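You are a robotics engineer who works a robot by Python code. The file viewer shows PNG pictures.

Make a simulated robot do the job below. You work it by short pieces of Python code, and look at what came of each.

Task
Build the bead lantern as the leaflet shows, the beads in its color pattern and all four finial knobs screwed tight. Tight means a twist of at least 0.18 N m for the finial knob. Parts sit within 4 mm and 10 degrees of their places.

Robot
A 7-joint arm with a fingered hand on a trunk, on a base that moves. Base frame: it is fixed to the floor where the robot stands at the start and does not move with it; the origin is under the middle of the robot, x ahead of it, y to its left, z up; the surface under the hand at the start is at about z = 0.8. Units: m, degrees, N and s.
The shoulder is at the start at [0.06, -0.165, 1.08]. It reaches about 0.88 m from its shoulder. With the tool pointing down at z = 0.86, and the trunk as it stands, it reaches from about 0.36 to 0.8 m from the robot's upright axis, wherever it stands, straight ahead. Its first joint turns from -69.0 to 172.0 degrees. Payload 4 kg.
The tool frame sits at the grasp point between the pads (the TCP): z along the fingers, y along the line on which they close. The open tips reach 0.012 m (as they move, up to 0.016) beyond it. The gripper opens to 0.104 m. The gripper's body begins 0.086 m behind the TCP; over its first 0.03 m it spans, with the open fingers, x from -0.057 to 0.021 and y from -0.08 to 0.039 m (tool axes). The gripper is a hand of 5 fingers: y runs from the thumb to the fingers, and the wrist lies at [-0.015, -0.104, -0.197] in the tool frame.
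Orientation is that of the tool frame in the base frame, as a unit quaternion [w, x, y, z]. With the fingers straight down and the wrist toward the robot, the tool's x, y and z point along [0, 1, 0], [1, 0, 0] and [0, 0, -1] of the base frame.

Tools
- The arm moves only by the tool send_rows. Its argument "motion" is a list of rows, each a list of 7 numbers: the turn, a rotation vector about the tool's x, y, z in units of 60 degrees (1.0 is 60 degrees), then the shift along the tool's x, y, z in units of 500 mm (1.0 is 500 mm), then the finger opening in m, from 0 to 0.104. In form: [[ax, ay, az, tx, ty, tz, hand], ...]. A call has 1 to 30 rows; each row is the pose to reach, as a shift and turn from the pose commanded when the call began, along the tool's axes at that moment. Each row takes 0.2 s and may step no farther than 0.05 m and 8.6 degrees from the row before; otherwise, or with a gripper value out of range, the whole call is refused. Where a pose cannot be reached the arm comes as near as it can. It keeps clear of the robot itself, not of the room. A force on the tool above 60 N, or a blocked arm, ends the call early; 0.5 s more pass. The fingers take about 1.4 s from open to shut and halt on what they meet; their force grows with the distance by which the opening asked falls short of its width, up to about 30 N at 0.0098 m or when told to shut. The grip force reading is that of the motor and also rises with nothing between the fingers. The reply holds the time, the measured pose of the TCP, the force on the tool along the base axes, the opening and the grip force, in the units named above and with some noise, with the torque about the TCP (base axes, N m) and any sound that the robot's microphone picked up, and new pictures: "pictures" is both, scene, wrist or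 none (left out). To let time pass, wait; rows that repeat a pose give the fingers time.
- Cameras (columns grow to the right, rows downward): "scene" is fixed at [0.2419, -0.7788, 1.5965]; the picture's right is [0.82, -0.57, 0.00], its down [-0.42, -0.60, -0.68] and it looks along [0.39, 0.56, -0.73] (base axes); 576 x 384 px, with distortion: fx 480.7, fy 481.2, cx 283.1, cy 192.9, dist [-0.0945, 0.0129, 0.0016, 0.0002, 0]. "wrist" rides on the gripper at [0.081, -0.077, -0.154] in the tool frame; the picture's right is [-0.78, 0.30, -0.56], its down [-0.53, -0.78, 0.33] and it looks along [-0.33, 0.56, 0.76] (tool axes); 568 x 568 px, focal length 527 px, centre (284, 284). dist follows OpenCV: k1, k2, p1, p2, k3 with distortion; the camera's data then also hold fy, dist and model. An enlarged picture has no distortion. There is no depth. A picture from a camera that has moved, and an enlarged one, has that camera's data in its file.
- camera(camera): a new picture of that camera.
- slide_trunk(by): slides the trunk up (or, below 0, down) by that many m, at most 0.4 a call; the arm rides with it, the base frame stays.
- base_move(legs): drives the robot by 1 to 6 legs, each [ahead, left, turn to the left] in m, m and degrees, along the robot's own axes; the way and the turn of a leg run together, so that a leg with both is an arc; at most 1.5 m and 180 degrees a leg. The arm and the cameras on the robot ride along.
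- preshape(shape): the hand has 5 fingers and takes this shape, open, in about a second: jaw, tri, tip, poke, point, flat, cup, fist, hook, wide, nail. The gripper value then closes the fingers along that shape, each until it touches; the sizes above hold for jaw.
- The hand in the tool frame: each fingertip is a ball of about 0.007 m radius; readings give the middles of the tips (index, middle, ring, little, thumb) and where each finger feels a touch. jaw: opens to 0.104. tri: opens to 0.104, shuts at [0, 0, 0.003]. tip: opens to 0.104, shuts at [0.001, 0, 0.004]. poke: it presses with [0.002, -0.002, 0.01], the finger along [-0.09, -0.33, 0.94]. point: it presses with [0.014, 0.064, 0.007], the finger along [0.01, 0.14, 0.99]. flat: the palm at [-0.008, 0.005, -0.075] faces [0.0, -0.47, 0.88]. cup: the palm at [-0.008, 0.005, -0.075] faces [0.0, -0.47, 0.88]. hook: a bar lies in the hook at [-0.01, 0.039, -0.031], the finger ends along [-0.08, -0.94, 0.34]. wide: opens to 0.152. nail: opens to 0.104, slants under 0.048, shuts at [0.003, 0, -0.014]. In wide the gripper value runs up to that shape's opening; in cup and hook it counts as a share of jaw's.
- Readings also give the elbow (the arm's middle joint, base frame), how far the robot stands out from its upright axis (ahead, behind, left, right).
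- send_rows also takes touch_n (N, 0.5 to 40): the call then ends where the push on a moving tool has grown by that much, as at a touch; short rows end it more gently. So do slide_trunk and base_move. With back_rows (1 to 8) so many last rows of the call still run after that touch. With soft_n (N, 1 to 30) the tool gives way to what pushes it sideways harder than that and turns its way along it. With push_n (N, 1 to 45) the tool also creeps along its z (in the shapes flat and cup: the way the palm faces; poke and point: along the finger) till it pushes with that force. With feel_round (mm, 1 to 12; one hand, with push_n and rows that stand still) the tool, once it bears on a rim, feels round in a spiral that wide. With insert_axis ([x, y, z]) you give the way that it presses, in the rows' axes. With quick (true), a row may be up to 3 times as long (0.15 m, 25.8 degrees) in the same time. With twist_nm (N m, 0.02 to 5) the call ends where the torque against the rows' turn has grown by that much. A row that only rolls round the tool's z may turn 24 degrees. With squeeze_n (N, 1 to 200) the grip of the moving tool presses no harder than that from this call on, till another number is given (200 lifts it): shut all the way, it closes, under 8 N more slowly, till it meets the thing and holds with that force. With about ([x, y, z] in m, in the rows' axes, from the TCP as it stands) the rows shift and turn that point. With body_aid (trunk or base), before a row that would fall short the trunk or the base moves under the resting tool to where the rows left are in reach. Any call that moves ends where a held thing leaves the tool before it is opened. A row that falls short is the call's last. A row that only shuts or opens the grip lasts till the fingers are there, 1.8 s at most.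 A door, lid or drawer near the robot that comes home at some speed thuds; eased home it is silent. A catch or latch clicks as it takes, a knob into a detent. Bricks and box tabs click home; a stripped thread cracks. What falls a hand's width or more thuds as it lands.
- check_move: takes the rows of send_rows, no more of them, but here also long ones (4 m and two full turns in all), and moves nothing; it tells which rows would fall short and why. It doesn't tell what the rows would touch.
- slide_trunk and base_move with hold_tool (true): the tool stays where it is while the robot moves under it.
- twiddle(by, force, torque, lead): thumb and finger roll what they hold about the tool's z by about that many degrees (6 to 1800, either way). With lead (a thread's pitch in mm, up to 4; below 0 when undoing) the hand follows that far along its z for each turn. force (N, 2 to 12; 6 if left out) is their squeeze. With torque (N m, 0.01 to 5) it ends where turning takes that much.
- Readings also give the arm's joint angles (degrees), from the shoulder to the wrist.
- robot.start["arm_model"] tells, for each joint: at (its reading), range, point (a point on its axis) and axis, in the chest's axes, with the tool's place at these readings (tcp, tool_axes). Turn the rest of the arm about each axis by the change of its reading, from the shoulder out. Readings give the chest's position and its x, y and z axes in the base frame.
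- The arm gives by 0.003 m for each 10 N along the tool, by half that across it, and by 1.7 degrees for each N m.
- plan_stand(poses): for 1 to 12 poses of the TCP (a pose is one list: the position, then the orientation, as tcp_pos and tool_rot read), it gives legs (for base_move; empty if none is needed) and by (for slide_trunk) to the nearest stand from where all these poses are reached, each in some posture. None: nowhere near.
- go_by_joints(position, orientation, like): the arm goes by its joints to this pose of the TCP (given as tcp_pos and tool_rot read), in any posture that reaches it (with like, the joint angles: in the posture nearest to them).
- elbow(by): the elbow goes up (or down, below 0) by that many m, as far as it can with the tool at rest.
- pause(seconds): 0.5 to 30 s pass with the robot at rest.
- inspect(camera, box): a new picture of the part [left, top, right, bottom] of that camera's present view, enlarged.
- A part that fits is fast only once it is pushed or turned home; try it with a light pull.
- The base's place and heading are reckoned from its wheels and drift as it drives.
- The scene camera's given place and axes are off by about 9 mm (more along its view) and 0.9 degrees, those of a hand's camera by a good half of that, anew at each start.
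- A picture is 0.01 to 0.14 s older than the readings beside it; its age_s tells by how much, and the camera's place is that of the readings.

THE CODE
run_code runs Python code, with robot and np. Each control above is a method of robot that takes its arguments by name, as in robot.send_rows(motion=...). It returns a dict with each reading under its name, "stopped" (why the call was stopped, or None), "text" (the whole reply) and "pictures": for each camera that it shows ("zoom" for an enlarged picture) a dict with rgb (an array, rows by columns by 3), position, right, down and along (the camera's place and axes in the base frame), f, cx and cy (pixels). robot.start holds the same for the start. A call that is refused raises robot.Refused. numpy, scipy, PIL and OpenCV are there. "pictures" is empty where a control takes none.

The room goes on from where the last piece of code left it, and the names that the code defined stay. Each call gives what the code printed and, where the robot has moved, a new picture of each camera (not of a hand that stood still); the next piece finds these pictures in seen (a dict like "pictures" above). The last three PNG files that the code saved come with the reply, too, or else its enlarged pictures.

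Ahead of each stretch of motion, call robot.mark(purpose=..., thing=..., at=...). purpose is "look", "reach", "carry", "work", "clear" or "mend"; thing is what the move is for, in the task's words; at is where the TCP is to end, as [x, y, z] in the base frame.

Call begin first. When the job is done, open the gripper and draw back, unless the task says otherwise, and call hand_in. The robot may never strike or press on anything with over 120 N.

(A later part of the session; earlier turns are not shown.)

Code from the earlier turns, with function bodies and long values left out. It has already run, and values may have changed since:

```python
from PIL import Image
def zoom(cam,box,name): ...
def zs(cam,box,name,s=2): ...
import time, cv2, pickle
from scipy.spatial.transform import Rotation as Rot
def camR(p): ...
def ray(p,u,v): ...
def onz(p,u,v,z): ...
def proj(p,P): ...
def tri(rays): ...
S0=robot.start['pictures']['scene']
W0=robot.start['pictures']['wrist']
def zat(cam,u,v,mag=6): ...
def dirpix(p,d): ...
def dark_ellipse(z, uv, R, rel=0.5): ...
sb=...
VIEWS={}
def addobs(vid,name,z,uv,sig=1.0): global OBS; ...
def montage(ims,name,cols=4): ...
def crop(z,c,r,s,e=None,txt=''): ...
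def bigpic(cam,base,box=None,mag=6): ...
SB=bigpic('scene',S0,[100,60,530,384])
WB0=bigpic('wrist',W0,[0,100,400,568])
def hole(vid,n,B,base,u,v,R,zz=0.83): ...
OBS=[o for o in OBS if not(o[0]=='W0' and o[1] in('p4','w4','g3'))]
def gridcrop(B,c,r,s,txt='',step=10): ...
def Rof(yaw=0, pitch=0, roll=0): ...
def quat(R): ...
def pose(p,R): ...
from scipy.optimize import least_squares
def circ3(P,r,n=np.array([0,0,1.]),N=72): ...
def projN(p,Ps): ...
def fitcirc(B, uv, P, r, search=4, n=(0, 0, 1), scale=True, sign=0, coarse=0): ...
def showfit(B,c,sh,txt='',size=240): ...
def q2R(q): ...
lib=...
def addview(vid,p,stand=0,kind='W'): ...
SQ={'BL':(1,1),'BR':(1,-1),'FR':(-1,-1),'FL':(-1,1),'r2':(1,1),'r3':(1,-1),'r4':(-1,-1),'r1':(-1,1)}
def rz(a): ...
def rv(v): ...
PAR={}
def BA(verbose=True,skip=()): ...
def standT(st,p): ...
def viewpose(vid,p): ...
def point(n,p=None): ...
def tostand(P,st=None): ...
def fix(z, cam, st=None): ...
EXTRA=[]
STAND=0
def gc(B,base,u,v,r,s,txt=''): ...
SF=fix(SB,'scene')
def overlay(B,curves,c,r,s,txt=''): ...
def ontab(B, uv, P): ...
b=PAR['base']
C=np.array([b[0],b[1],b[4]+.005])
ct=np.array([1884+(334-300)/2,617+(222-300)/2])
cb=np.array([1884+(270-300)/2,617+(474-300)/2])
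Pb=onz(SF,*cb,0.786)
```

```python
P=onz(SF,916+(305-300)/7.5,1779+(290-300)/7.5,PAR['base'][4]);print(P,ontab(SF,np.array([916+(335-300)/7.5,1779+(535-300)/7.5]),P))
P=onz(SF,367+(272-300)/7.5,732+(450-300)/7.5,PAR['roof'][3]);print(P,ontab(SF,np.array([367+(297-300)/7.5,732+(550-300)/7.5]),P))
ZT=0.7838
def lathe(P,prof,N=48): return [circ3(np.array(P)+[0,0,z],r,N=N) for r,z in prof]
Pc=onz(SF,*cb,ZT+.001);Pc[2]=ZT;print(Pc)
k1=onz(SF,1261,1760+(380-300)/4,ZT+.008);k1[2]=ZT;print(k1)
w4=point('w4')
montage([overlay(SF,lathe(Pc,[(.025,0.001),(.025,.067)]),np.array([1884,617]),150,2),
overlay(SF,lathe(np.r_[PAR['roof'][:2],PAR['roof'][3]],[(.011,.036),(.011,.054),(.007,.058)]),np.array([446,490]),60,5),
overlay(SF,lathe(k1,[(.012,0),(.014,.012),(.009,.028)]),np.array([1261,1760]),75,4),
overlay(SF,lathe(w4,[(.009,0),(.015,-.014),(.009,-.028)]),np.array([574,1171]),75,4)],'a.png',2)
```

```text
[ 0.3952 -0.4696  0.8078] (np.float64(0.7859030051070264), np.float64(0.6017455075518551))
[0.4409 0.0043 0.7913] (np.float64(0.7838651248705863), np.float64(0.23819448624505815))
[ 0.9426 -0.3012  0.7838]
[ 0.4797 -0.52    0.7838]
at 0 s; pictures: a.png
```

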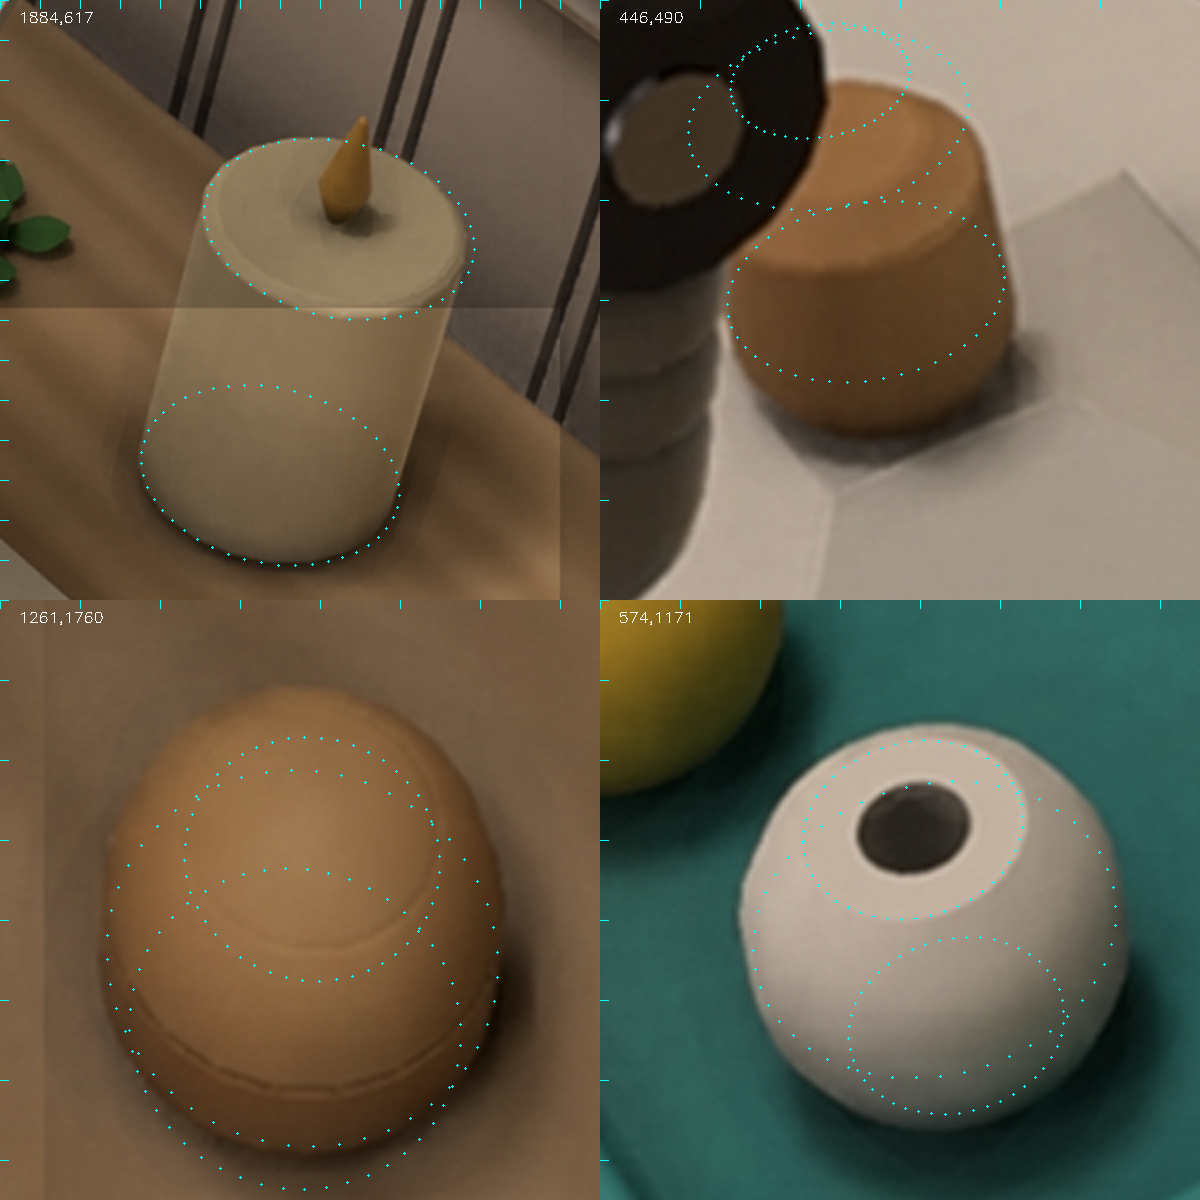

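```python
AM=robot.start['arm_model'];Q0=np.array(AM['at']);AX=np.array(AM['axis']);AX/=np.linalg.norm(AX,axis=1)[:,None];PT=np.array(AM['point']);RG=np.array(AM['range'])
T0R=Rot.from_matrix(np.array(AM['tool_axes']).T).as_matrix();T0P=np.array(AM['tcp'])
def fk(q,chest=np.array([0.0008,-0.0034,1.0798]),cyaw=0):
    R=rz(np.radians(cyaw));t=np.array(chest,float);pts=[];axs=[]
    for i in range(7):
        pts.append(R@PT[i]+t);axs.append(R@AX[i])
        Ri=rv(AX[i]*np.radians(q[i]-Q0[i]));t=t+R@(PT[i]-Ri@PT[i]);R=R@Ri
    return R@T0P+t,R@T0R,np.array(pts),np.array(axs)
def ik(p,R,chest,q0=None,cyaw=0,its=120,pull=0.3):
    q=np.array(Q0 if q0 is None else q0,float);mid=RG.mean(1);half=(RG[:,1]-RG[:,0])/2
    for it in range(its):
        P,Rc,pts,axs=fk(q,chest,cyaw)
        e=np.r_[p-P,0.3*cv2.Rodrigues(R@Rc.T)[0].ravel()]
        J=np.r_[np.cross(axs,P-pts).T,0.3*axs.T]
        Ji=J.T@np.linalg.inv(J@J.T+1e-4*np.eye(6));u=(q-mid)/half
        dq=Ji@e+(np.eye(7)-Ji@J)@(-pull*u**5)*(it<its-8)
        dq*=min(1,0.2/(np.abs(dq).max()+1e-9));q=np.clip(q+np.degrees(dq),RG[:,0]+2,RG[:,1]-2)
    return q,np.linalg.norm(e),pts
print(fk(Q0)[0])
def test(chest,items,cyaw=0):
    for n,p,R in items:
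        q,e,pts=ik(np.array(p),R,np.array(chest),cyaw=cyaw,its=60)
        print('  ',n,np.round(q),'err %.3f'%e,'elbow',np.round(pts[3],2),'wrist',np.round(pts[5],2))
items=[('candle70',[.9426,-.3012,.835],Rof(70,0)),('candle70p',[.9426,-.3012,.835],Rof(70,12)),('ring0',[.477,-.388,.86],Rof(0,0)),('ring90',[.477,-.388,.86],Rof(90,0)),('knob2',[.925,-.507,.80],Rof(0,0)),
('w1_0',[.418,-.064,.80],Rof(0)),('w1_45',[.418,-.064,.80],Rof(45)),('w1_90',[.418,-.064,.80],Rof(90)),('w4_-45',[.415,-.228,.80],Rof(-45)),('w4_45',[.415,-.228,.80],Rof(45)),('FL0',[.417,-.328,.96],Rof(0)),('FL45',[.417,-.328,.96],Rof(45)),('FL-45',[.417,-.328,.96],Rof(-45)),('FR0',[.417,-.448,.96],Rof(0)),('FR90',[.417,-.448,.96],Rof(90)),('roof',[.519,.087,.83],Rof(0)),('k4',[.65,.10,.80],Rof(45))]
for ch in ([0,0,1.08],[.22,-.15,1.08],[.22,-.15,1.25]):
    print(ch);test(ch,items)
```

```text
[ 0.4485 -0.2596  1.1386]
[0, 0, 1.08]
   candle70 [-64. 145.  80.   4. 150. -76. -95.] err 0.498 elbow [ 0.31 -0.36  1.2 ] wrist [ 0.57 -0.51  1.31]
   candle70p [-64. 145.  88.   4. 154. -79. -99.] err 0.531 elbow [ 0.31 -0.36  1.2 ] wrist [ 0.56 -0.51  1.32]
   ring0 [ 12.  95. -21. 113.  74. -47.  30.] err 0.000 elbow [ 0.07 -0.5   1.11] wrist [ 0.37 -0.4   1.06]
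   ring90 [ -56.  113.   35.   76.  147.  -76. -101.] err 0.000 elbow [ 0.19 -0.47  1.15] wrist [ 0.49 -0.49  1.06]
   knob2 [-64. 140.  73.  15. 137. -41. -36.] err 0.522 elbow [ 0.32 -0.34  1.2 ] wrist [ 0.56 -0.52  1.32]
   w1_0 [-64. 145.  44. 137.  41. -66. 119.] err 0.021 elbow [ 0.32 -0.34  1.19] wrist [ 0.32 -0.09  1.01]
   w1_45 [-58. 138.  33. 132.  37. -26.  75.] err 0.000 elbow [ 0.29 -0.38  1.21] wrist [ 0.35 -0.15  1.  ]
   w1_90 [-64. 135.  42. 116. 132. -28. -58.] err 0.006 elbow [ 0.29 -0.39  1.18] wrist [ 0.43 -0.17  1.  ]
   w4_-45 [-56. 133.  30. 136.  52. -76. 139.] err 0.000 elbow [ 0.27 -0.4   1.2 ] wrist [ 0.33 -0.16  1.  ]
   w4_45 [-34. 109.   8. 125.  92. -22.  -6.] err 0.000 elbow [ 0.14 -0.48  1.16] wrist [ 0.35 -0.31  1.  ]
   FL0 [ 34. 105. -26. 129.  84. -58.  38.] err 0.000 elbow [ 0.03 -0.49  1.16] wrist [ 0.31 -0.34  1.16]
   FL45 [ -6.  80.  27. 114. 104. -79. -23.] err 0.000 elbow [ 0.07 -0.5   1.03] wrist [ 0.35 -0.41  1.16]
   FL-45 [ -5. 117.   9. 133.  74. -76.  98.] err 0.000 elbow [ 0.09 -0.46  1.24] wrist [ 0.33 -0.26  1.16]
   FR0 [-20.  72.  49. 112.  78. -85.   8.] err 0.000 elbow [ 0.04 -0.49  0.99] wrist [ 0.31 -0.46  1.16]
   FR90 [-30. 103.  28.  76. 139. -95. -96.] err 0.000 elbow [ 0.12 -0.49  1.15] wrist [ 0.43 -0.55  1.16]
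   roof [-64. 145.  62. 113.  58. -68. 111.] err 0.213 elbow [ 0.32 -0.34  1.2 ] wrist [ 0.44 -0.06  1.1 ]
   k4 [-64. 145.  53.  84.  91. -23.  29.] err 0.269 elbow [ 0.32 -0.34  1.2 ] wrist [ 0.57 -0.17  1.11]
[0.22, -0.15, 1.08]
   candle70 [-64. 145.  51.  47. 160. -57. -76.] err 0.224 elbow [ 0.54 -0.49  1.2 ] wrist [ 0.86 -0.48  1.2 ]
   candle70p [-64. 145.  55.  51. 162. -54. -84.] err 0.237 elbow [ 0.54 -0.49  1.2 ] wrist [ 0.86 -0.46  1.2 ]
   ring0 [ 64. 140. -82. 142.  56. -40.  49.] err 0.271 elbow [ 0.06 -0.54  1.19] wrist [ 0.36 -0.55  1.08]
   ring90 [-31.  63.  40. 137. 110. -90. -55.] err 0.000 elbow [ 0.22 -0.62  0.95] wrist [ 0.49 -0.49  1.06]
   knob2 [-64. 140.  30.  63. 125. -22.   7.] err 0.087 elbow [ 0.53 -0.52  1.18] wrist [ 0.82 -0.52  1.06]
   w1_0 [ -64.  145.   68.  142.   64. -108.  170.] err 0.470 elbow [ 0.54 -0.49  1.2 ] wrist [ 0.5  -0.19  1.09]
   w1_45 [-64. 145.  56. 142.  30. -80. 115.] err 0.379 elbow [ 0.54 -0.49  1.2 ] wrist [ 0.51 -0.21  1.05]
   w1_90 [-64. 145.  53. 142.  34. -36.  65.] err 0.205 elbow [ 0.54 -0.49  1.2 ] wrist [ 0.51 -0.22  1.04]
   w4_-45 [ -64.  145.   62.  142.   79. -104.  170.] err 0.235 elbow [ 0.54 -0.49  1.2 ] wrist [ 0.51 -0.2   1.07]
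   w4_45 [-64.  28.   9. 142.  30. -76. -13.] err 0.326 elbow [ 0.02 -0.48  0.93] wrist [ 0.32 -0.39  0.84]
   FL0 [ -23.   63.   89.  142.  114. -107.   59.] err 0.211 elbow [ 0.23 -0.62  0.96] wrist [ 0.35 -0.51  1.23]
   FL45 [-28.  56.  78. 142. 119. -95.   8.] err 0.140 elbow [ 0.2  -0.61  0.93] wrist [ 0.39 -0.52  1.18]
   FL-45 [ 32. 126.  33. 142. 128. -85. 118.] err 0.239 elbow [ 0.18 -0.58  1.27] wrist [ 0.36 -0.32  1.32]
   FR0 [ -44.   43.  100.  142.  102. -102.   21.] err 0.102 elbow [ 0.11 -0.56  0.91] wrist [ 0.31 -0.55  1.17]
   FR90 [ -39.   60.   74.  134.  131. -109.  -52.] err 0.000 elbow [ 0.19 -0.62  0.96] wrist [ 0.43 -0.55  1.16]
   roof [-64. 145.  74. 139.  68. -96. 166.] err 0.459 elbow [ 0.54 -0.49  1.2 ] wrist [ 0.51 -0.18  1.12]
   k4 [-64. 145.  64. 119.  45. -51.  95.] err 0.348 elbow [ 0.54 -0.49  1.2 ] wrist [ 0.63 -0.2   1.1 ]
[0.22, -0.15, 1.25]
   candle70 [-64. 145.  47.  55. 162. -41. -87.] err 0.370 elbow [ 0.54 -0.49  1.37] wrist [ 0.86 -0.45  1.33]
   candle70p [-64. 142.  55.  62. 162. -38. -97.] err 0.409 elbow [ 0.53 -0.51  1.36] wrist [ 0.84 -0.44  1.34]
   ring0 [  8.  91. -72. 142. -14. -55.  98.] err 0.039 elbow [ 0.29 -0.65  1.24] wrist [ 0.38 -0.42  1.04]
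   ring90 [-35.  57.  13. 125.  89. -74. -74.] err 0.000 elbow [ 0.19 -0.6   1.09] wrist [ 0.49 -0.49  1.06]
   knob2 [-64. 142.  26.  63. 110.  -4.  25.] err 0.307 elbow [ 0.53 -0.52  1.35] wrist [ 0.82 -0.52  1.22]
   w1_0 [ -64.  145.   44.  142.   31. -113.  170.] err 0.592 elbow [ 0.54 -0.49  1.36] wrist [ 0.51 -0.24  1.18]
   w1_45 [ -64.  145.   31.  142.   -6. -113.  121.] err 0.644 elbow [ 0.54 -0.5   1.36] wrist [ 0.5  -0.27  1.14]
   w1_90 [-64. 145.  34. 142. -10. -48.  85.] err 0.364 elbow [ 0.54 -0.5   1.36] wrist [ 0.5  -0.26  1.15]
   w4_-45 [ -64.  145.   48.  142.   58. -113.  170.] err 0.393 elbow [ 0.54 -0.49  1.37] wrist [ 0.51 -0.23  1.19]
   w4_45 [ -8.  64. -64. 140.  -8. -47.  41.] err 0.000 elbow [ 0.27 -0.61  1.08] wrist [ 0.35 -0.31  1.  ]
   FL0 [  34.  145. -105.  142.  -19.  -33.   92.] err 0.409 elbow [ 0.12 -0.52  1.47] wrist [ 0.25 -0.55  1.18]
   FL45 [-49.  15.  39. 142.  66. -88. -36.] err 0.150 elbow [ 0.04 -0.41  1.02] wrist [ 0.35 -0.48  1.08]
   FL-45 [  -8.   64.  -54.  142.  -10. -113.  111.] err 0.189 elbow [ 0.27 -0.61  1.09] wrist [ 0.39 -0.32  1.02]
   FR0 [  51.  137. -107.  142.    7.  -22.   72.] err 0.158 elbow [ 0.09 -0.56  1.39] wrist [ 0.3  -0.54  1.15]
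   FR90 [-47.  45.  50. 133. 101. -99. -77.] err 0.000 elbow [ 0.12 -0.56  1.08] wrist [ 0.43 -0.55  1.16]
   roof [ -64.  145.   63.  142.   54. -112.  170.] err 0.598 elbow [ 0.54 -0.49  1.37] wrist [ 0.51 -0.2   1.24]
   k4 [-64. 145.  50. 122.  15. -59. 118.] err 0.497 elbow [ 0.54 -0.49  1.37] wrist [ 0.62 -0.23  1.2 ]
at 0 s; pictures: none, as the robot has not moved
```

```python
SH=PT[1].copy();WR=PT[5].copy();WT=T0R.T@(WR-T0P)
def pk1(w,u,v):
    u=u-w*(w@u);v=v-w*(w@v);return np.arctan2(w@np.cross(u,v),u@v)
def dec3(a,b,c,R):
    u=c;v=R@c;ab=a@b;al=(ab*(b@u)-a@v)/(ab*ab-1);be=(ab*(a@v)-b@u)/(ab*ab-1);n=np.cross(a,b)
    g2=(1-al*al-be*be-2*al*be*ab)/(n@n)
    if g2<0:return []
    out=[]
    for g in(np.sqrt(g2),-np.sqrt(g2)):
        z=al*a+be*b+g*n;t2=pk1(b,u,z);t1=pk1(a,z,v);R3=(rv(a*t1)@rv(b*t2)).T@R;p=np.cross(c,b);t3=pk1(c,p,R3@p);out.append(np.degrees([t1,t2,t3]))
    return out
_q4=np.linspace(2,144,300);_d4=np.array([np.linalg.norm(PT[3]+rv(AX[3]*np.radians(q-Q0[3]))@(WR-PT[3])-SH) for q in _q4])
wrap=lambda a:(a+180)%360-180
def iks(p,R,chest,cyaw=0,n=48):
    Rc=rz(np.radians(cyaw));p=Rc.T@(np.array(p)-chest);R=Rc.T@R
    W=p+R@WT-SH;d=np.linalg.norm(W)
    if d>_d4.max() or d<_d4.min():return []
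    i0=_d4.argmax();q4=np.interp(-d,-_d4[i0:],_q4[i0:]);R4=rv(AX[3]*np.radians(q4-Q0[3]));w0=PT[3]+R4@(WR-PT[3])-SH
    ax=np.cross(w0,W);Ra=rv(ax/np.linalg.norm(ax)*np.arctan2(np.linalg.norm(ax),w0@W));out=[]
    for ph in np.linspace(-np.pi,np.pi,n,endpoint=False):
        Rs=rv(W/d*ph)@Ra
        for s in dec3(AX[0],AX[1],AX[2],Rs):
            s=wrap(s+Q0[:3])
            if (s<RG[:3,0]).any() or (s>RG[:3,1]).any():continue
            for w in dec3(AX[4],AX[5],AX[6],(Rs@R4).T@R@T0R.T):
                q=np.r_[s,q4,wrap(w+Q0[4:])];m=np.minimum(q-RG[:,0],RG[:,1]-q).min()
                if m>0: out.append((m,q,Rc@(SH+Rs@(PT[3]-SH))+chest))
    return sorted(out,key=lambda t:-t[0])
print(_d4.min(),_d4.max(),WT)
def test(chest,items,cyaw=0):
    for n,p,R in items:
        s=[t for t in iks(p,R,np.array(chest),cyaw) if t[2][1]<chest[1]-0.15]
        print('  ',n,'-' if not s else ('margin %.0f'%s[0][0],np.round(s[0][1]).tolist(),np.round(s[0][2],2).tolist(),len(s)))
for ch in ([0,0,1.08],[.12,-.1,1.08],[.22,-.15,1.08],[.22,-.05,1.25]):
    print(ch);test(ch,items)
```

```text
0.24273315170505 0.6612792379992424 [-0.0149 -0.1045 -0.1972]
[0, 0, 1.08]
   candle70 -
   candle70p -
   ring0 ('margin 31', [-10.0, 115.0, -13.0, 113.0, 81.0, -26.0, 38.0], [0.1, -0.47, 1.22], 51)
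   ring90 ('margin 30', [92.0, 74.0, -98.0, 76.0, -51.0, 85.0, 88.0], [0.17, -0.48, 1.08], 48)
   knob2 -
   w1_0 ('margin 7', [118.0, 30.0, -139.0, 137.0, 41.0, -64.0, 123.0], [0.33, -0.32, 1.21], 31)
   w1_45 ('margin 12', [105.0, 54.0, -125.0, 132.0, 51.0, -38.0, 50.0], [0.27, -0.43, 1.13], 37)
   w1_90 ('margin 28', [99.0, 53.0, -117.0, 116.0, 113.0, -39.0, -44.0], [0.27, -0.42, 1.11], 36)
   w4_-45 ('margin 8', [-53.0, 137.0, 26.0, 136.0, 53.0, -72.0, 142.0], [0.27, -0.39, 1.22], 24)
   w4_45 ('margin 19', [-32.0, 127.0, -4.0, 125.0, 132.0, -4.0, -38.0], [0.18, -0.44, 1.24], 37)
   FL0 ('margin 15', [12.0, 128.0, -20.0, 129.0, 94.0, -32.0, 38.0], [0.03, -0.43, 1.29], 40)
   FL45 ('margin 30', [12.0, 116.0, -19.0, 114.0, -42.0, 46.0, 136.0], [0.05, -0.47, 1.23], 45)
   FL-45 ('margin 11', [-3.0, 134.0, -1.0, 133.0, 79.0, -59.0, 102.0], [0.09, -0.41, 1.31], 24)
   FR0 ('margin 32', [42.0, 112.0, -43.0, 112.0, 100.0, -49.0, 9.0], [-0.01, -0.48, 1.18], 63)
   FR90 ('margin 27', [-20.0, 116.0, 1.0, 76.0, -24.0, 88.0, 72.0], [0.13, -0.47, 1.22], 45)
   roof ('margin 37', [95.0, 16.0, -105.0, 106.0, -127.0, 78.0, -82.0], [0.39, -0.24, 1.11], 28)
   k4 ('margin 39', [79.0, 16.0, -87.0, 70.0, 73.0, -50.0, 13.0], [0.39, -0.23, 1.02], 25)
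[0.12, -0.1, 1.08]
   candle70 -
   candle70p -
   ring0 -
   ring90 ('margin 29', [-12.0, 116.0, -12.0, 115.0, -29.0, 53.0, 84.0], [0.23, -0.57, 1.22], 37)
   knob2 -
   w1_0 -
   w1_45 -
   w1_90 ('margin 8', [117.0, 28.0, -138.0, 136.0, 56.0, -14.0, 35.0], [0.46, -0.41, 1.21], 28)
   w4_-45 -
   w4_45 -
   FL0 -
   FL45 ('margin 0', [21.0, 146.0, -32.0, 144.0, -9.0, 26.0, 113.0], [0.1, -0.46, 1.34], 25)
   FL-45 -
   FR0 ('margin 2', [163.0, -3.0, 117.0, 142.0, -97.0, -48.0, -127.0], [0.29, -0.26, 1.4], 39)
   FR90 ('margin 30', [32.0, 117.0, -37.0, 114.0, -32.0, 77.0, 88.0], [0.12, -0.57, 1.21], 46)
   roof -
   k4 ('margin 32', [80.0, 9.0, -91.0, 89.0, 56.0, -57.0, 43.0], [0.51, -0.3, 1.02], 22)
[0.22, -0.15, 1.08]
   candle70 ('margin 25', [92.0, 20.0, -119.0, 27.0, -27.0, 67.0, 103.0], [0.6, -0.41, 1.08], 72)
   candle70p ('margin 29', [90.0, 25.0, -117.0, 31.0, -15.0, 64.0, 95.0], [0.59, -0.44, 1.07], 69)
   ring0 -
   ring90 ('margin 7', [137.0, -2.0, 133.0, 137.0, 61.0, 69.0, -8.0], [0.52, -0.31, 1.32], 50)
   knob2 ('margin 60', [78.0, 51.0, -84.0, 62.0, 76.0, -47.0, 15.0], [0.5, -0.56, 1.04], 49)
   w1_0 -
   w1_45 -
   w1_90 -
   w4_-45 -
   w4_45 -
   FL0 -
   FL45 -
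   FL-45 -
   FR0 -
   FR90 ('margin 10', [148.0, -3.0, 110.0, 134.0, 38.0, 83.0, -8.0], [0.47, -0.31, 1.37], 37)
   roof -
   k4 ('margin 25', [73.0, 2.0, -88.0, 100.0, 43.0, -72.0, 55.0], [0.6, -0.3, 0.98], 8)
[0.22, -0.05, 1.25]
   candle70 -
   candle70p -
   ring0 ('margin 9', [79.0, -1.0, 132.0, 135.0, -30.0, -102.0, -146.0], [0.61, -0.22, 1.17], 76)
   ring90 ('margin 32', [-30.0, 111.0, -30.0, 112.0, -18.0, 35.0, 47.0], [0.35, -0.53, 1.34], 62)
   knob2 -
   w1_0 ('margin 9', [29.0, 33.0, -111.0, 135.0, -20.0, -105.0, 103.0], [0.42, -0.38, 0.99], 34)
   w1_45 ('margin 6', [63.0, 35.0, -140.0, 138.0, -17.0, -71.0, 93.0], [0.53, -0.4, 1.11], 24)
   w1_90 ('margin 11', [70.0, 44.0, -134.0, 133.0, 12.0, -31.0, 35.0], [0.51, -0.44, 1.15], 33)
   w4_-45 ('margin 4', [11.0, 56.0, -90.0, 140.0, -16.0, -110.0, 130.0], [0.32, -0.48, 1.05], 36)
   w4_45 ('margin 7', [8.0, 85.0, -82.0, 137.0, -23.0, -27.0, 67.0], [0.29, -0.55, 1.2], 26)
   FL0 -
   FL45 -
   FL-45 -
   FR0 ('margin 5', [97.0, 21.0, 113.0, 139.0, -63.0, -104.0, -163.0], [0.59, -0.35, 1.28], 53)
   FR90 ('margin 28', [112.0, 21.0, 117.0, 116.0, 61.0, 81.0, -29.0], [0.57, -0.35, 1.36], 68)
   roof ('margin 15', [6.0, 3.0, -69.0, 116.0, -28.0, -100.0, 62.0], [0.32, -0.21, 0.91], 15)
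   k4 ('margin 41', [53.0, 18.0, -93.0, 99.0, 25.0, -55.0, 50.0], [0.54, -0.3, 1.05], 29)
at 0 s; pictures: none, as the robot has not moved
```

```python
zw=zat('wrist',385,140,4);zsn=zat('scene',440,150,4)
Image.fromarray(zw['rgb']).resize((1136,1136),Image.LANCZOS).save('a.png');Image.fromarray(zsn['rgb']).resize((1152,768),Image.LANCZOS).save('b.png')
zw=fix(zw,'wrist');zsn=fix(zsn,'scene')
```

```text
at 0 s; pictures: a.png, b.png
```

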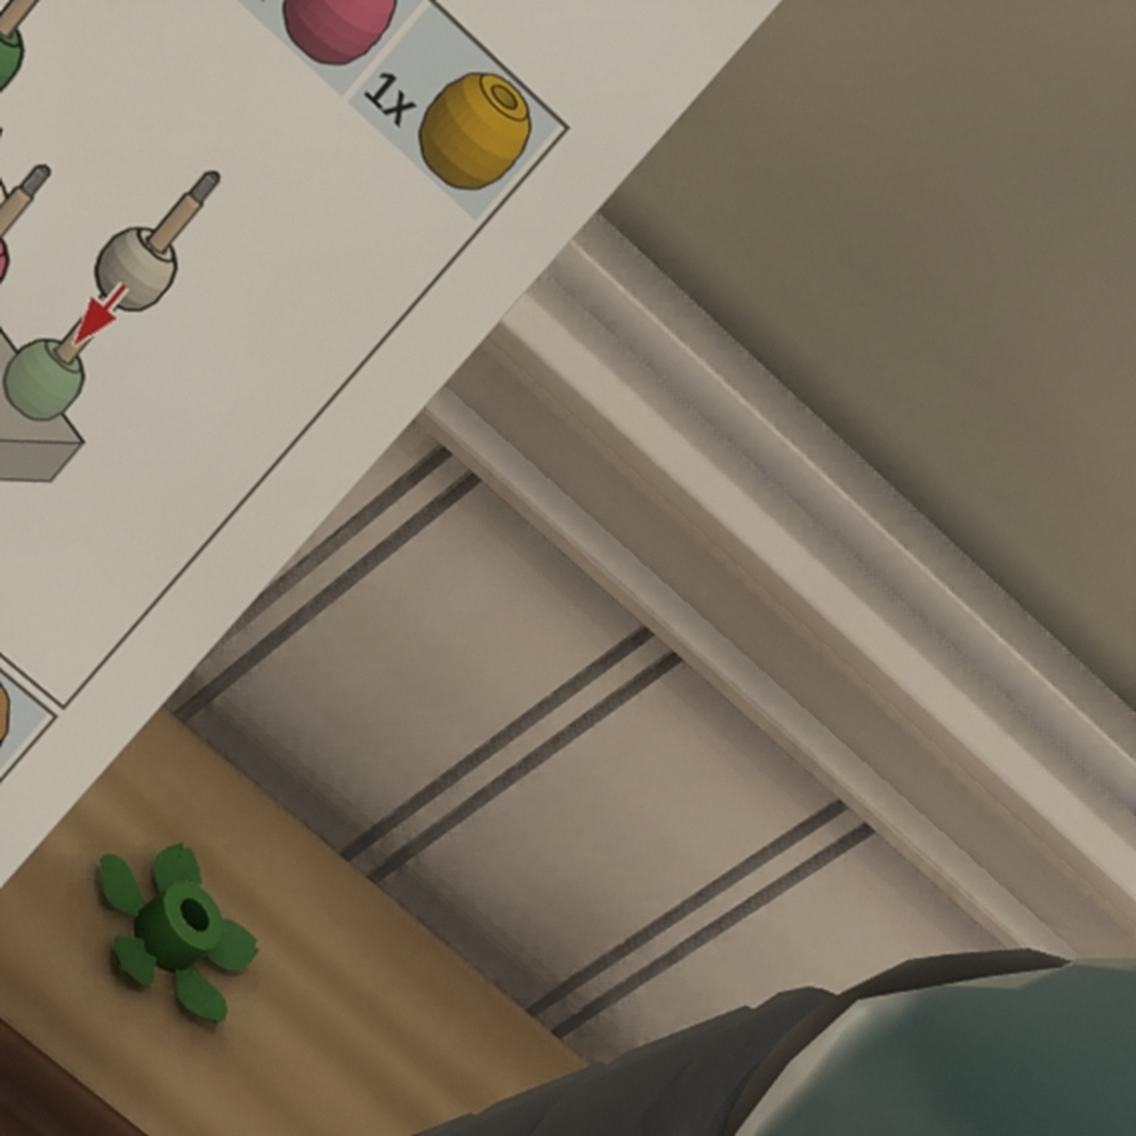

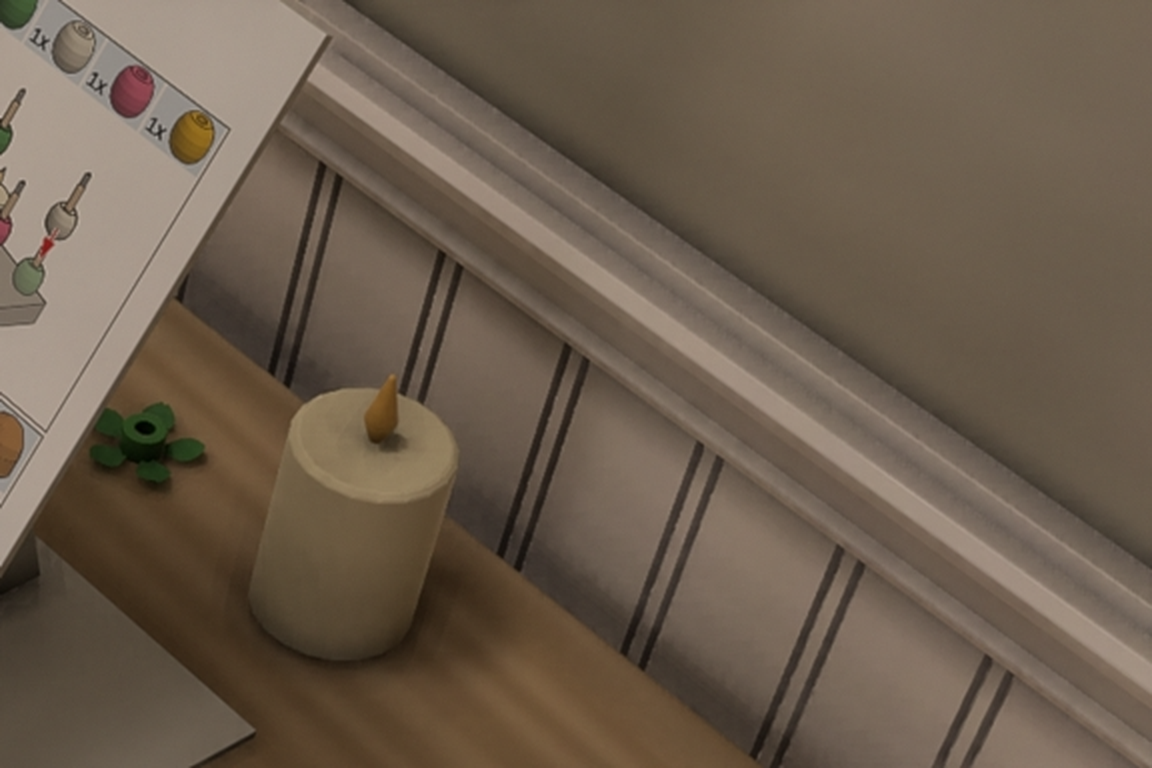

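```python
ims=[]
P=point('cal2');c,s,q,sh=fitcirc(zw,(195/2,913/2),P,.0035,search=4,coarse=4);print(s,q);addobs('W0','cal2',zw,c)
sd=BA();print(point('cal2'))
SF=fix(SB,'scene')
def xzline(z,u,v):
    d=ray(z,u/2,v/2);return np.array(z['position'])[[0,2]],d[[0,2]]/np.linalg.norm(d[[0,2]])
for n,a,b in [('groove top',(652,631),(700,442)),('rail top',(800,403),(700,250)),('rail nose low',(800,585),(700,355))]:
    o1,d1=xzline(zw,*a);o2,d2=xzline(zsn,*b);t=np.linalg.solve(np.c_[d1,-d2],o2-o1);print(n,o1+d1*t[0])
for a in[(450,448),(652,631),(843,800)]:
    for b in[(700,442),(842,547),(990,656)]:
        P,e=tri([(zw['position'],ray(zw,a[0]/2,a[1]/2)),(zsn['position'],ray(zsn,b[0]/2,b[1]/2))])
        if e[0]<.004:print(a,b,P,e[0])
print(onz(zsn,300,634/2,ZT))
```

```text
0.9250712720780195 1.0
S [ 0.001   0.0087 -0.0036 -0.0048 -0.001  -0.0034] +- [0.0035 0.0032 0.0037 0.0017 0.0033 0.0034]
W [-0.0004 -0.0025 -0.0024  0.003  -0.0007  0.0023] +- [0.0028 0.0029 0.0035 0.0034 0.0033 0.004 ]
base [ 0.4776 -0.3877 -0.0035  0.9398  0.808 ] +- [0.0031 0.0032 0.0045 0.0035 0.0036]
side [0.1199] +- [0.0003]
zb [0.8149] +- [0.0037]
roof [0.5195 0.0866 0.0239 0.7914] +- [0.0038 0.0036 0.0048 0.004 ]
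cost 3.7059907215853776 39 []
view noise {}
[ 0.9497 -0.4202  0.7921]
groove top [1.0197 0.8532]
rail top [1.0365 0.8973]
rail nose low [1.0175 0.8823]
(450, 448) (842, 547) [ 1.0207 -0.4076  0.8527] 0.0006915953306992273
(652, 631) (990, 656) [ 1.0197 -0.46    0.8528] 0.000352277480869149
[ 1.0014 -0.3562  0.7838]
at 0 s; pictures: none, as the robot has not moved
```

```python
robot.mark(purpose='reach',thing='candle',at=[0.943,-0.301,0.835])
r=robot.preshape(shape='tri');print(r['text'])
zs('scene',[90,40,270,170],'a.png')
Wt=robot.camera(camera='wrist')['pictures']['wrist'];Image.fromarray(Wt['rgb']).save('b.png')
r=robot.base_move(legs=[[0.255,-0.15,0]]);print(r['text'])
```

```text
clock: 0.9
tcp_pos: [0.4509, -0.2631, 1.1355]
tool_rot: [-0.002, 0.708, 0.707, -0.001]
ft_force: [0.3, -0.4, 0.3]
moment: [0.01, -0.02, 0.01]
grip_width: 0.1023
gripper_force: 0.0
shape: tri
fingertips: [[0.0084, 0.0579, 0.0034], [-0.0094, 0.0586, 0.0034], [-0.0247, -0.0078, -0.0504], [-0.036, -0.0098, -0.0548], [-0.0001, -0.0591, 0.0023]]
joint angles: [0.3, 124.3, 27.2, 113.0, 110.8, -67.3, 37.4]
elbow: [0.0762, -0.4397, 1.2791]
trunk travel left (down, up): [-0.575, 0.335]
robot x, y, heading: [-0.0049, -0.0012, 0.1]
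stands out: [0.527, 0.24, 0.24, 0.526]
chest position: [0.0007, -0.0034, 1.0798]
chest axes: [[1.0, 0.0, -0.0012], [0.0, 1.0, 0.0033], [0.0012, -0.0033, 1.0]]
clock: 3.4
tcp_pos: [0.7029, -0.417, 1.1349]
tool_rot: [-0.002, 0.708, 0.706, 0.0]
ft_force: [1.0, -0.2, -0.7]
moment: [0.03, 0.02, 0.01]
grip_width: 0.1023
gripper_force: 0.0
shape: tri
fingertips: [[0.0084, 0.0579, 0.0034], [-0.0094, 0.0586, 0.0034], [-0.0246, -0.0071, -0.0555], [-0.0359, -0.0081, -0.0618], [-0.0004, -0.0608, 0.0016]]
joint angles: [0.3, 124.2, 27.2, 113.0, 110.8, -67.4, 37.3]
elbow: [0.327, -0.5915, 1.2822]
trunk travel left (down, up): [-0.575, 0.335]
robot x, y, heading: [0.2519, -0.1504, -0.3]
stands out: [0.527, 0.24, 0.24, 0.526]
chest position: [0.255, -0.1556, 1.0801]
chest axes: [[1.0, -0.0044, -0.0016], [0.0044, 1.0, 0.0034], [0.0016, -0.0034, 1.0]]
at 3 s; pictures: scene, wrist, a.png, b.png
```

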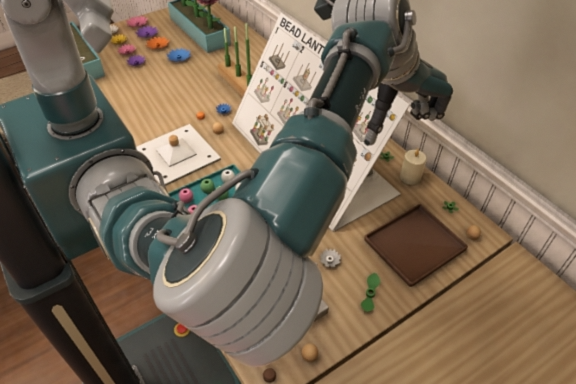

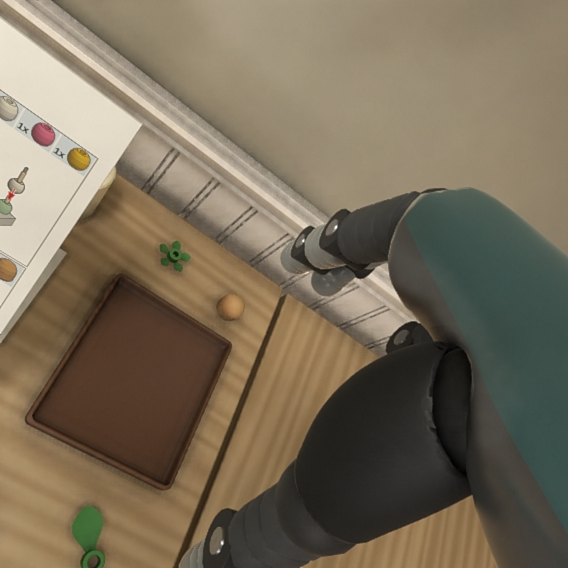

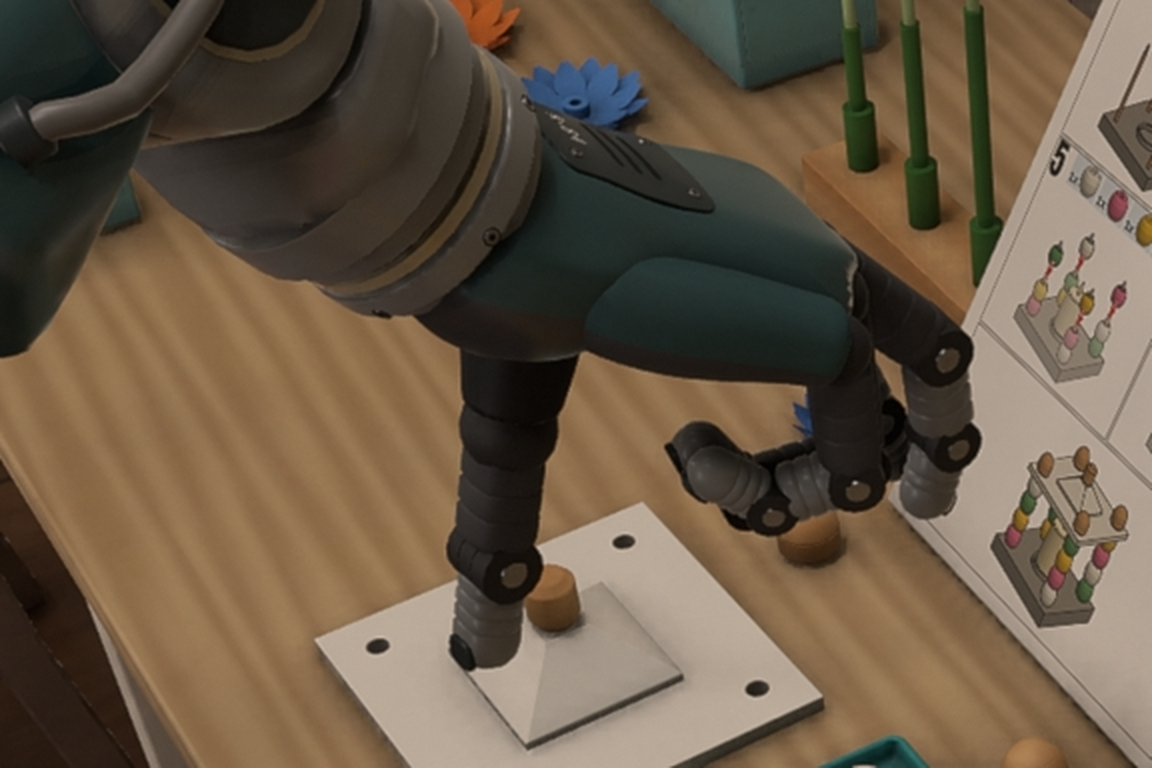

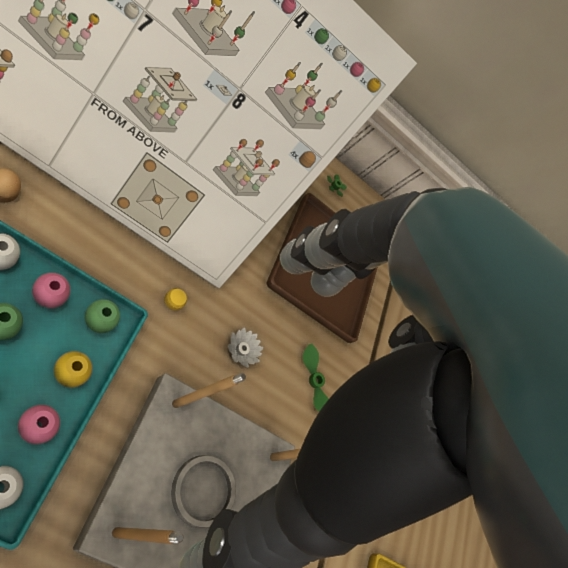

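```python
STAND=1;LAST=r
def look(vid,names,cam='wrist',radii=None,coarse=None,show=True,search=3,minq=0.55,base=None):
    base=base or robot.camera(camera=cam)['pictures'][cam]
    if cam=='wrist': addview(vid,base,STAND)
    out={};Bf=fix(base,cam)
    for n in names:
        P=tostand(point(n));uv=proj(Bf,P)
        if not(8<uv[0]<560 and 8<uv[1]<560) or (P-Bf['position'])@Bf['along']<0.05: continue
        z=zat(cam,*uv);zf=fix(z,cam);uz=projN(zf,[P])[0];rad=RAD(n);dist=(P-zf['position'])@zf['along']
        co=int((coarse or .003)*zf['f']/dist)
        try: c,s,q,sh=fitcirc(zf,uz,P,rad,search=search,coarse=co,sign=0 if n in('BL','BR','FL','FR') else 1)
        except Exception as e: continue
        ok=q>minq and abs(s-1)<0.08
        print(n,'off mm',np.round((c-uz)*dist/zf['f']*1000,2),'s %.3f q %.2f'%(s,q),ok)
        IMS.append(showfit(z,c,sh,n+('' if ok else ' X')))
        if ok: addobs(vid,n,z,c);out[n]=c
    return out
def RAD(n): return .00465 if n in sb else .002 if n in('BL','BR','FL','FR') else .005 if n in SQ else {'cal1':.00325,'cal2':.00325,'flower':.00325,'leaf':.005}[n]
ims=[];c=hole('S','leaf',SB,S0,371,291.5,20,0.792)
W1=seen['wrist']
try:
    cw=hole('W0','leaf',WB0,W0,317,380,34,0.792)
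except Exception as e: print(e)
BA(False);IMS=ims
look('W1',['cal2','leaf'],coarse=.008)
montage(IMS,'a.png')
def cur(): return np.array(LAST['tcp_pos']),q2R(LAST['tool_rot'])
def rows_from(poses,p0,R0_):
    out=[]
    for p,R,g in poses:
        out.append([float(x) for x in np.r_[np.degrees(Rot.from_matrix(R0_.T@R).as_rotvec())/60,R0_.T@(p-p0)/0.5,g]])
    return out
Rc=Rof(90,0,10);print(Rc)
p0,Rn=cur()
print(robot.check_move(motion=rows_from([(np.array([.92,-.40,.95]),Rof(80,0,10),.08),(np.array([.9426,-.301,.90]),Rc,.08),(np.array([.9426,-.301,.835]),Rc,.08)],p0,Rn))['text'])
```

```text
leaf [ 0.6617 -0.4715  0.792 ] [ 9.2128 11.0515] 0.1
leaf [ 0.6492 -0.4896  0.792 ] [ 8.0075 12.9594] 1.98
cal2 off mm [-5.82  4.96] s 1.066 q 0.88 True
leaf off mm [-3.59  5.24] s 1.025 q 0.32 False
[[-0.9848  0.     -0.1736]
 [ 0.      1.      0.    ]
 [ 0.1736  0.     -0.9848]]
would fall short: row 1, 2, 3 (row 1: joint 1, 2, 5 at its end (1 is at the shoulder); short by 0.032 m and 9.0 degrees; no clear posture reaches the last pose from here; it does with the base 0.1 m ahead and 0.0 to the left; it does with the tool turned by [0.0, -30.0, 0.0] degrees about the base axes; with body_aid the robot looks for a place from which the rows are in reach)
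fingertips at the last pose, as now bent (base frame): [[0.932, -0.243, 0.835], [0.949, -0.242, 0.831], [0.975, -0.308, 0.886], [0.987, -0.309, 0.89], [0.94, -0.361, 0.835]]
at 3 s; pictures: scene, wrist, a.png
```

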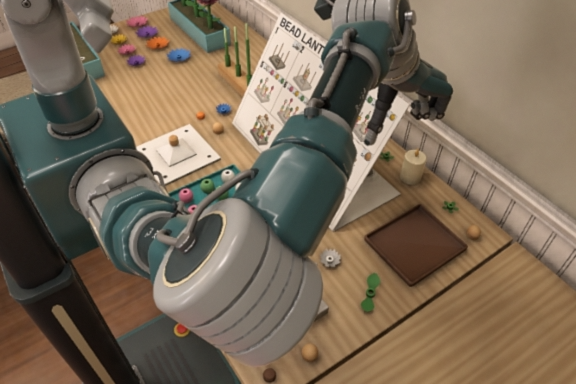

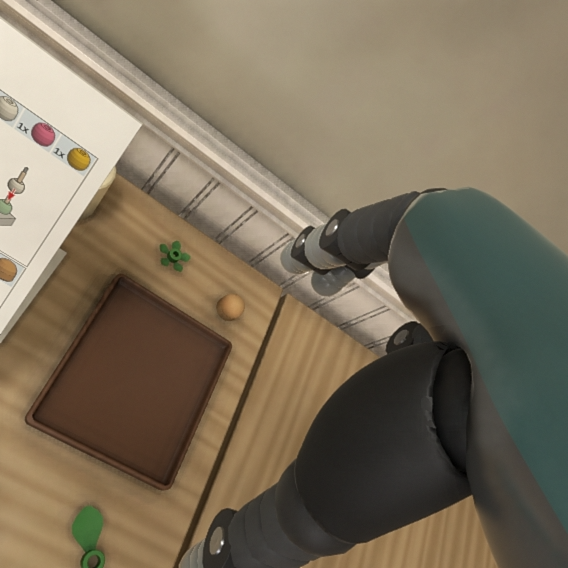

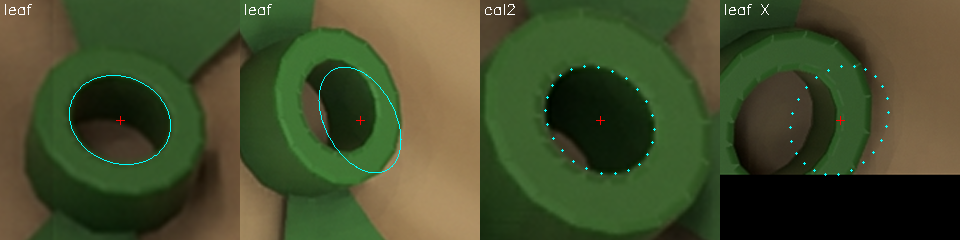

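```python
OBS=[o for o in OBS if not(o[0]=='W0' and o[1]=='leaf')]
IMS=[]
c,s,q,sh=fitcirc(WB0,cw+np.array([-20,-16])*68/120,onz(WB0,*cw,.792),.0055,search=4,coarse=6,sign=1);print(s,q);IMS.append(showfit(WB0,c,sh));addobs('W0','leaf',WB0,c)
BA(False)
RADS={'cal1':.0034,'cal2':.0034,'flower':.00335,'leaf':.0055}
def RAD(n): return .00465 if n in sb else .002 if n in('BL','BR','FL','FR') else .005 if n in SQ else RADS[n]
look('W1',['leaf'],coarse=.003);montage(IMS,'a.png');BA();print(point('leaf'))
ch=np.array(LAST['chest position'])
for R_ in (Rof(90,0,10),Rof(80,0,10)):
    for m,q,e in iks(np.array([.9426,-.301,.835]),R_,ch,n=24)[:12]: print(round(m),np.round(q),np.round(e,2))
    print()
for yaw,pit,rol in [(90,0,10),(80,0,10),(70,0,10),(90,0,20),(80,10,15),(60,0,0)]:
    t=robot.check_move(motion=rows_from([(np.array([.9426,-.301,.835]),Rof(yaw,pit,rol),.08)],p0,Rn))['text'];print(yaw,pit,rol,t.split('\n')[0])
```

```text
0.9551670764875115 0.7777777777777778
S [ 0.0009  0.0087 -0.0036 -0.0048 -0.001  -0.0032] +- [0.0034 0.0032 0.0037 0.0017 0.0032 0.0034]
W [-0.0004 -0.0025 -0.0024  0.0029 -0.0006  0.0024] +- [0.0028 0.0029 0.0035 0.0034 0.003  0.0039]
base [ 0.4775 -0.3877 -0.0037  0.9399  0.8081] +- [0.0031 0.0031 0.0045 0.0034 0.0036]
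side [0.1199] +- [0.0003]
zb [0.815] +- [0.0037]
roof [0.5195 0.0866 0.0237 0.7915] +- [0.0038 0.0036 0.0048 0.004 ]
st1 [ 0.0086 -0.0018 -0.002 ] +- [0.0015 0.0068 0.0148]
cost 4.1092387966846164 42 []
view noise {}
[ 0.6524 -0.484   0.7921]


90 0 10 would fall short: row 1 (row 1: joint 1, 2, 5 at its end (1 is at the shoulder); short by 0.094 m and 21.0 degrees; no clear posture reaches the last pose from here; it does with the base 0.1 m ahead and 0.0 to the left; it does with the tool turned by [0.0, -30.0, 0.0] degrees about the base axes; with body_aid the robot looks for a place from which the rows are in reach)
80 0 10 would fall short: row 1 (row 1: joint 1, 2, 5 at its end (1 is at the shoulder); short by 0.082 m and 16.0 degrees; no clear posture reaches the last pose from here; it does with the base 0.1 m ahead and 0.0 to the left; it does with the tool turned by [17.0, -25.0, -4.0] degrees about the base axes; with body_aid the robot looks for a place from which the rows are in reach)
70 0 10 would fall short: row 1 (row 1: joint 1, 2, 5 at its end (1 is at the shoulder); short by 0.069 m and 12.0 degrees; another posture of the arm reaches the last pose; with body_aid the robot looks for a place from which the rows are in reach)
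90 0 20 would fall short: row 1 (row 1: joint 1, 2, 5 at its end (1 is at the shoulder); short by 0.112 m and 26.0 degrees; no clear posture reaches the last pose from here; it does with the base 0.2 m ahead and 0.0 to the left; with body_aid the robot looks for a place from which the rows are in reach)
80 10 15 would fall short: row 1 (row 1: joint 1, 5 at its end (1 is at the shoulder); short by 0.104 m and 22.0 degrees; no clear posture reaches the last pose from here; it does with the base 0.1 m ahead and 0.0 to the left; it does with the tool turned by [-5.0, -29.0, -5.0] degrees about the base axes; with body_aid the robot looks for a place from which the rows are in reach)
60 0 0 would fall short: row 1 (row 1: joint 1, 2 at its end (1 is at the shoulder); short by 0.04 m and 6.0 degrees; another posture of the arm reaches the last pose; with body_aid the robot looks for a place from which the rows are in reach)
at 3 s; pictures: scene, wrist, a.png
```

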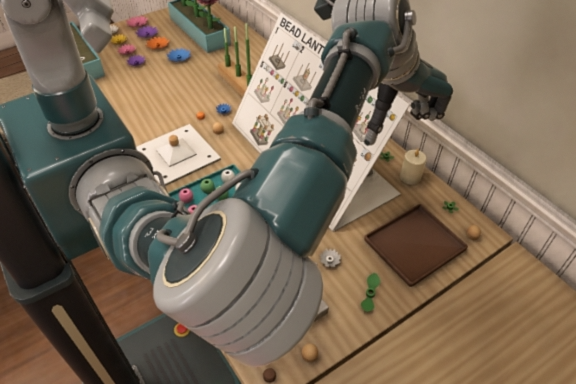

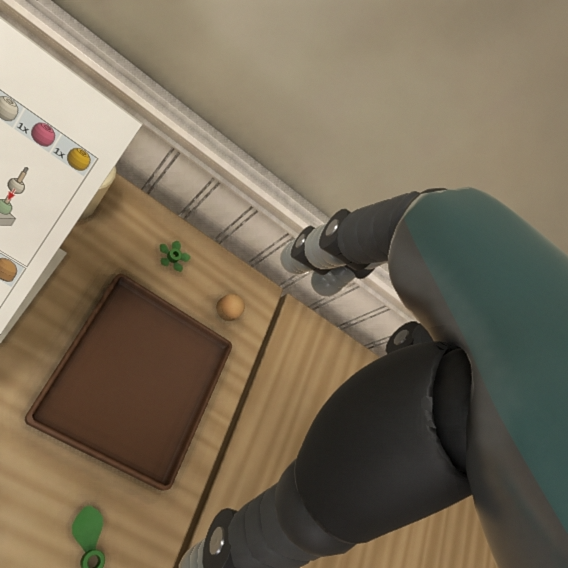

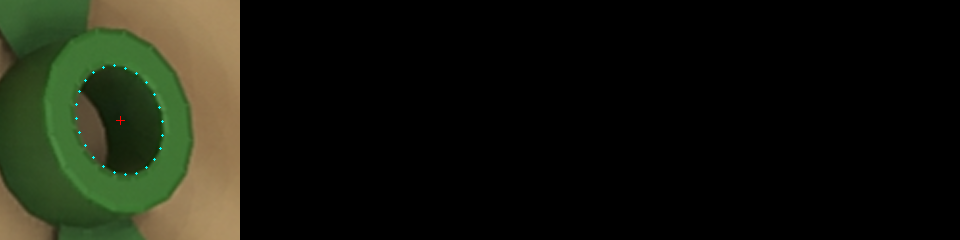

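```python
Rc=Rof(88,0,-10)
CAND=onz(fix(SB,'scene',0),*cb,ZT+.001);CAND[2]=ZT;Pc=tostand(CAND);print(Pc)
for tgt in (Pc+[0,0,.05],Pc+[0,-.02,.125]):
    sol=iks(tgt,Rc,ch,n=24)
    for m,q,e in sol:
        if q[5]<0 and e[1]<-.33 and m>3: print(round(m),np.round(q),np.round(e,2))
    print()
print(robot.check_move(motion=rows_from([(Pc+[0,0,.05],Rc,.08)],p0,Rn))['text'])
```

```text
[ 0.9341 -0.2985  0.7838]
46 [ 83.  34. -85.  54. 118. -67. -79.] [ 0.6  -0.49  1.05]
41 [ 75.  33. -67.  54. 104. -74. -76.] [ 0.6  -0.49  1.01]
34 [ 68.  29. -50.  54.  90. -81. -76.] [ 0.6  -0.47  0.98]
31 [  91.   34. -103.   54.  133.  -61.  -84.] [ 0.61 -0.49  1.08]
27 [ 63.  24. -34.  54.  77. -88. -76.] [ 0.6  -0.45  0.96]
21 [ 60.  18. -20.  54.  64. -94. -79.] [ 0.6  -0.42  0.94]
15 [  59.   12.   -6.   54.   50. -100.  -82.] [ 0.61 -0.39  0.92]
14 [  98.   31. -120.   54.  150.  -57.  -90.] [ 0.61 -0.48  1.11]
10 [  59.    5.    8.   54.   36. -105.  -88.] [ 0.61 -0.35  0.92]

42 [ 91.  36. -88.  54. 122. -73. -78.] [ 0.6  -0.5   1.09]
36 [ 84.  35. -70.  54. 108. -79. -75.] [ 0.6  -0.5   1.06]
29 [ 77.  32. -53.  54.  95. -86. -73.] [ 0.61 -0.48  1.02]
27 [  99.   35. -106.   54.  137.  -68.  -83.] [ 0.6  -0.5   1.12]
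22 [ 71.  27. -37.  54.  82. -93. -74.] [ 0.61 -0.46  1.  ]
15 [  68.   21.  -22.   54.   68. -100.  -75.] [ 0.62 -0.43  0.98]
11 [ 107.   32. -124.   54.  153.  -64.  -89.] [ 0.6  -0.48  1.16]
9 [  66.   15.   -8.   54.   54. -106.  -79.] [ 0.62 -0.4   0.97]
4 [  66.    8.    6.   54.   39. -111.  -84.] [ 0.63 -0.37  0.96]

would fall short: row 1 (row 1: joint 1, 2, 5 at its end (1 is at the shoulder); short by 0.043 m and 9.0 degrees; another posture of the arm reaches the last pose; with body_aid the robot looks for a place from which the rows are in reach)
fingertips at the last pose, as now bent (base frame): [[0.927, -0.24, 0.831], [0.944, -0.24, 0.833], [0.947, -0.306, 0.894], [0.957, -0.307, 0.902], [0.931, -0.358, 0.833]]
at 3 s; pictures: scene, wrist
```

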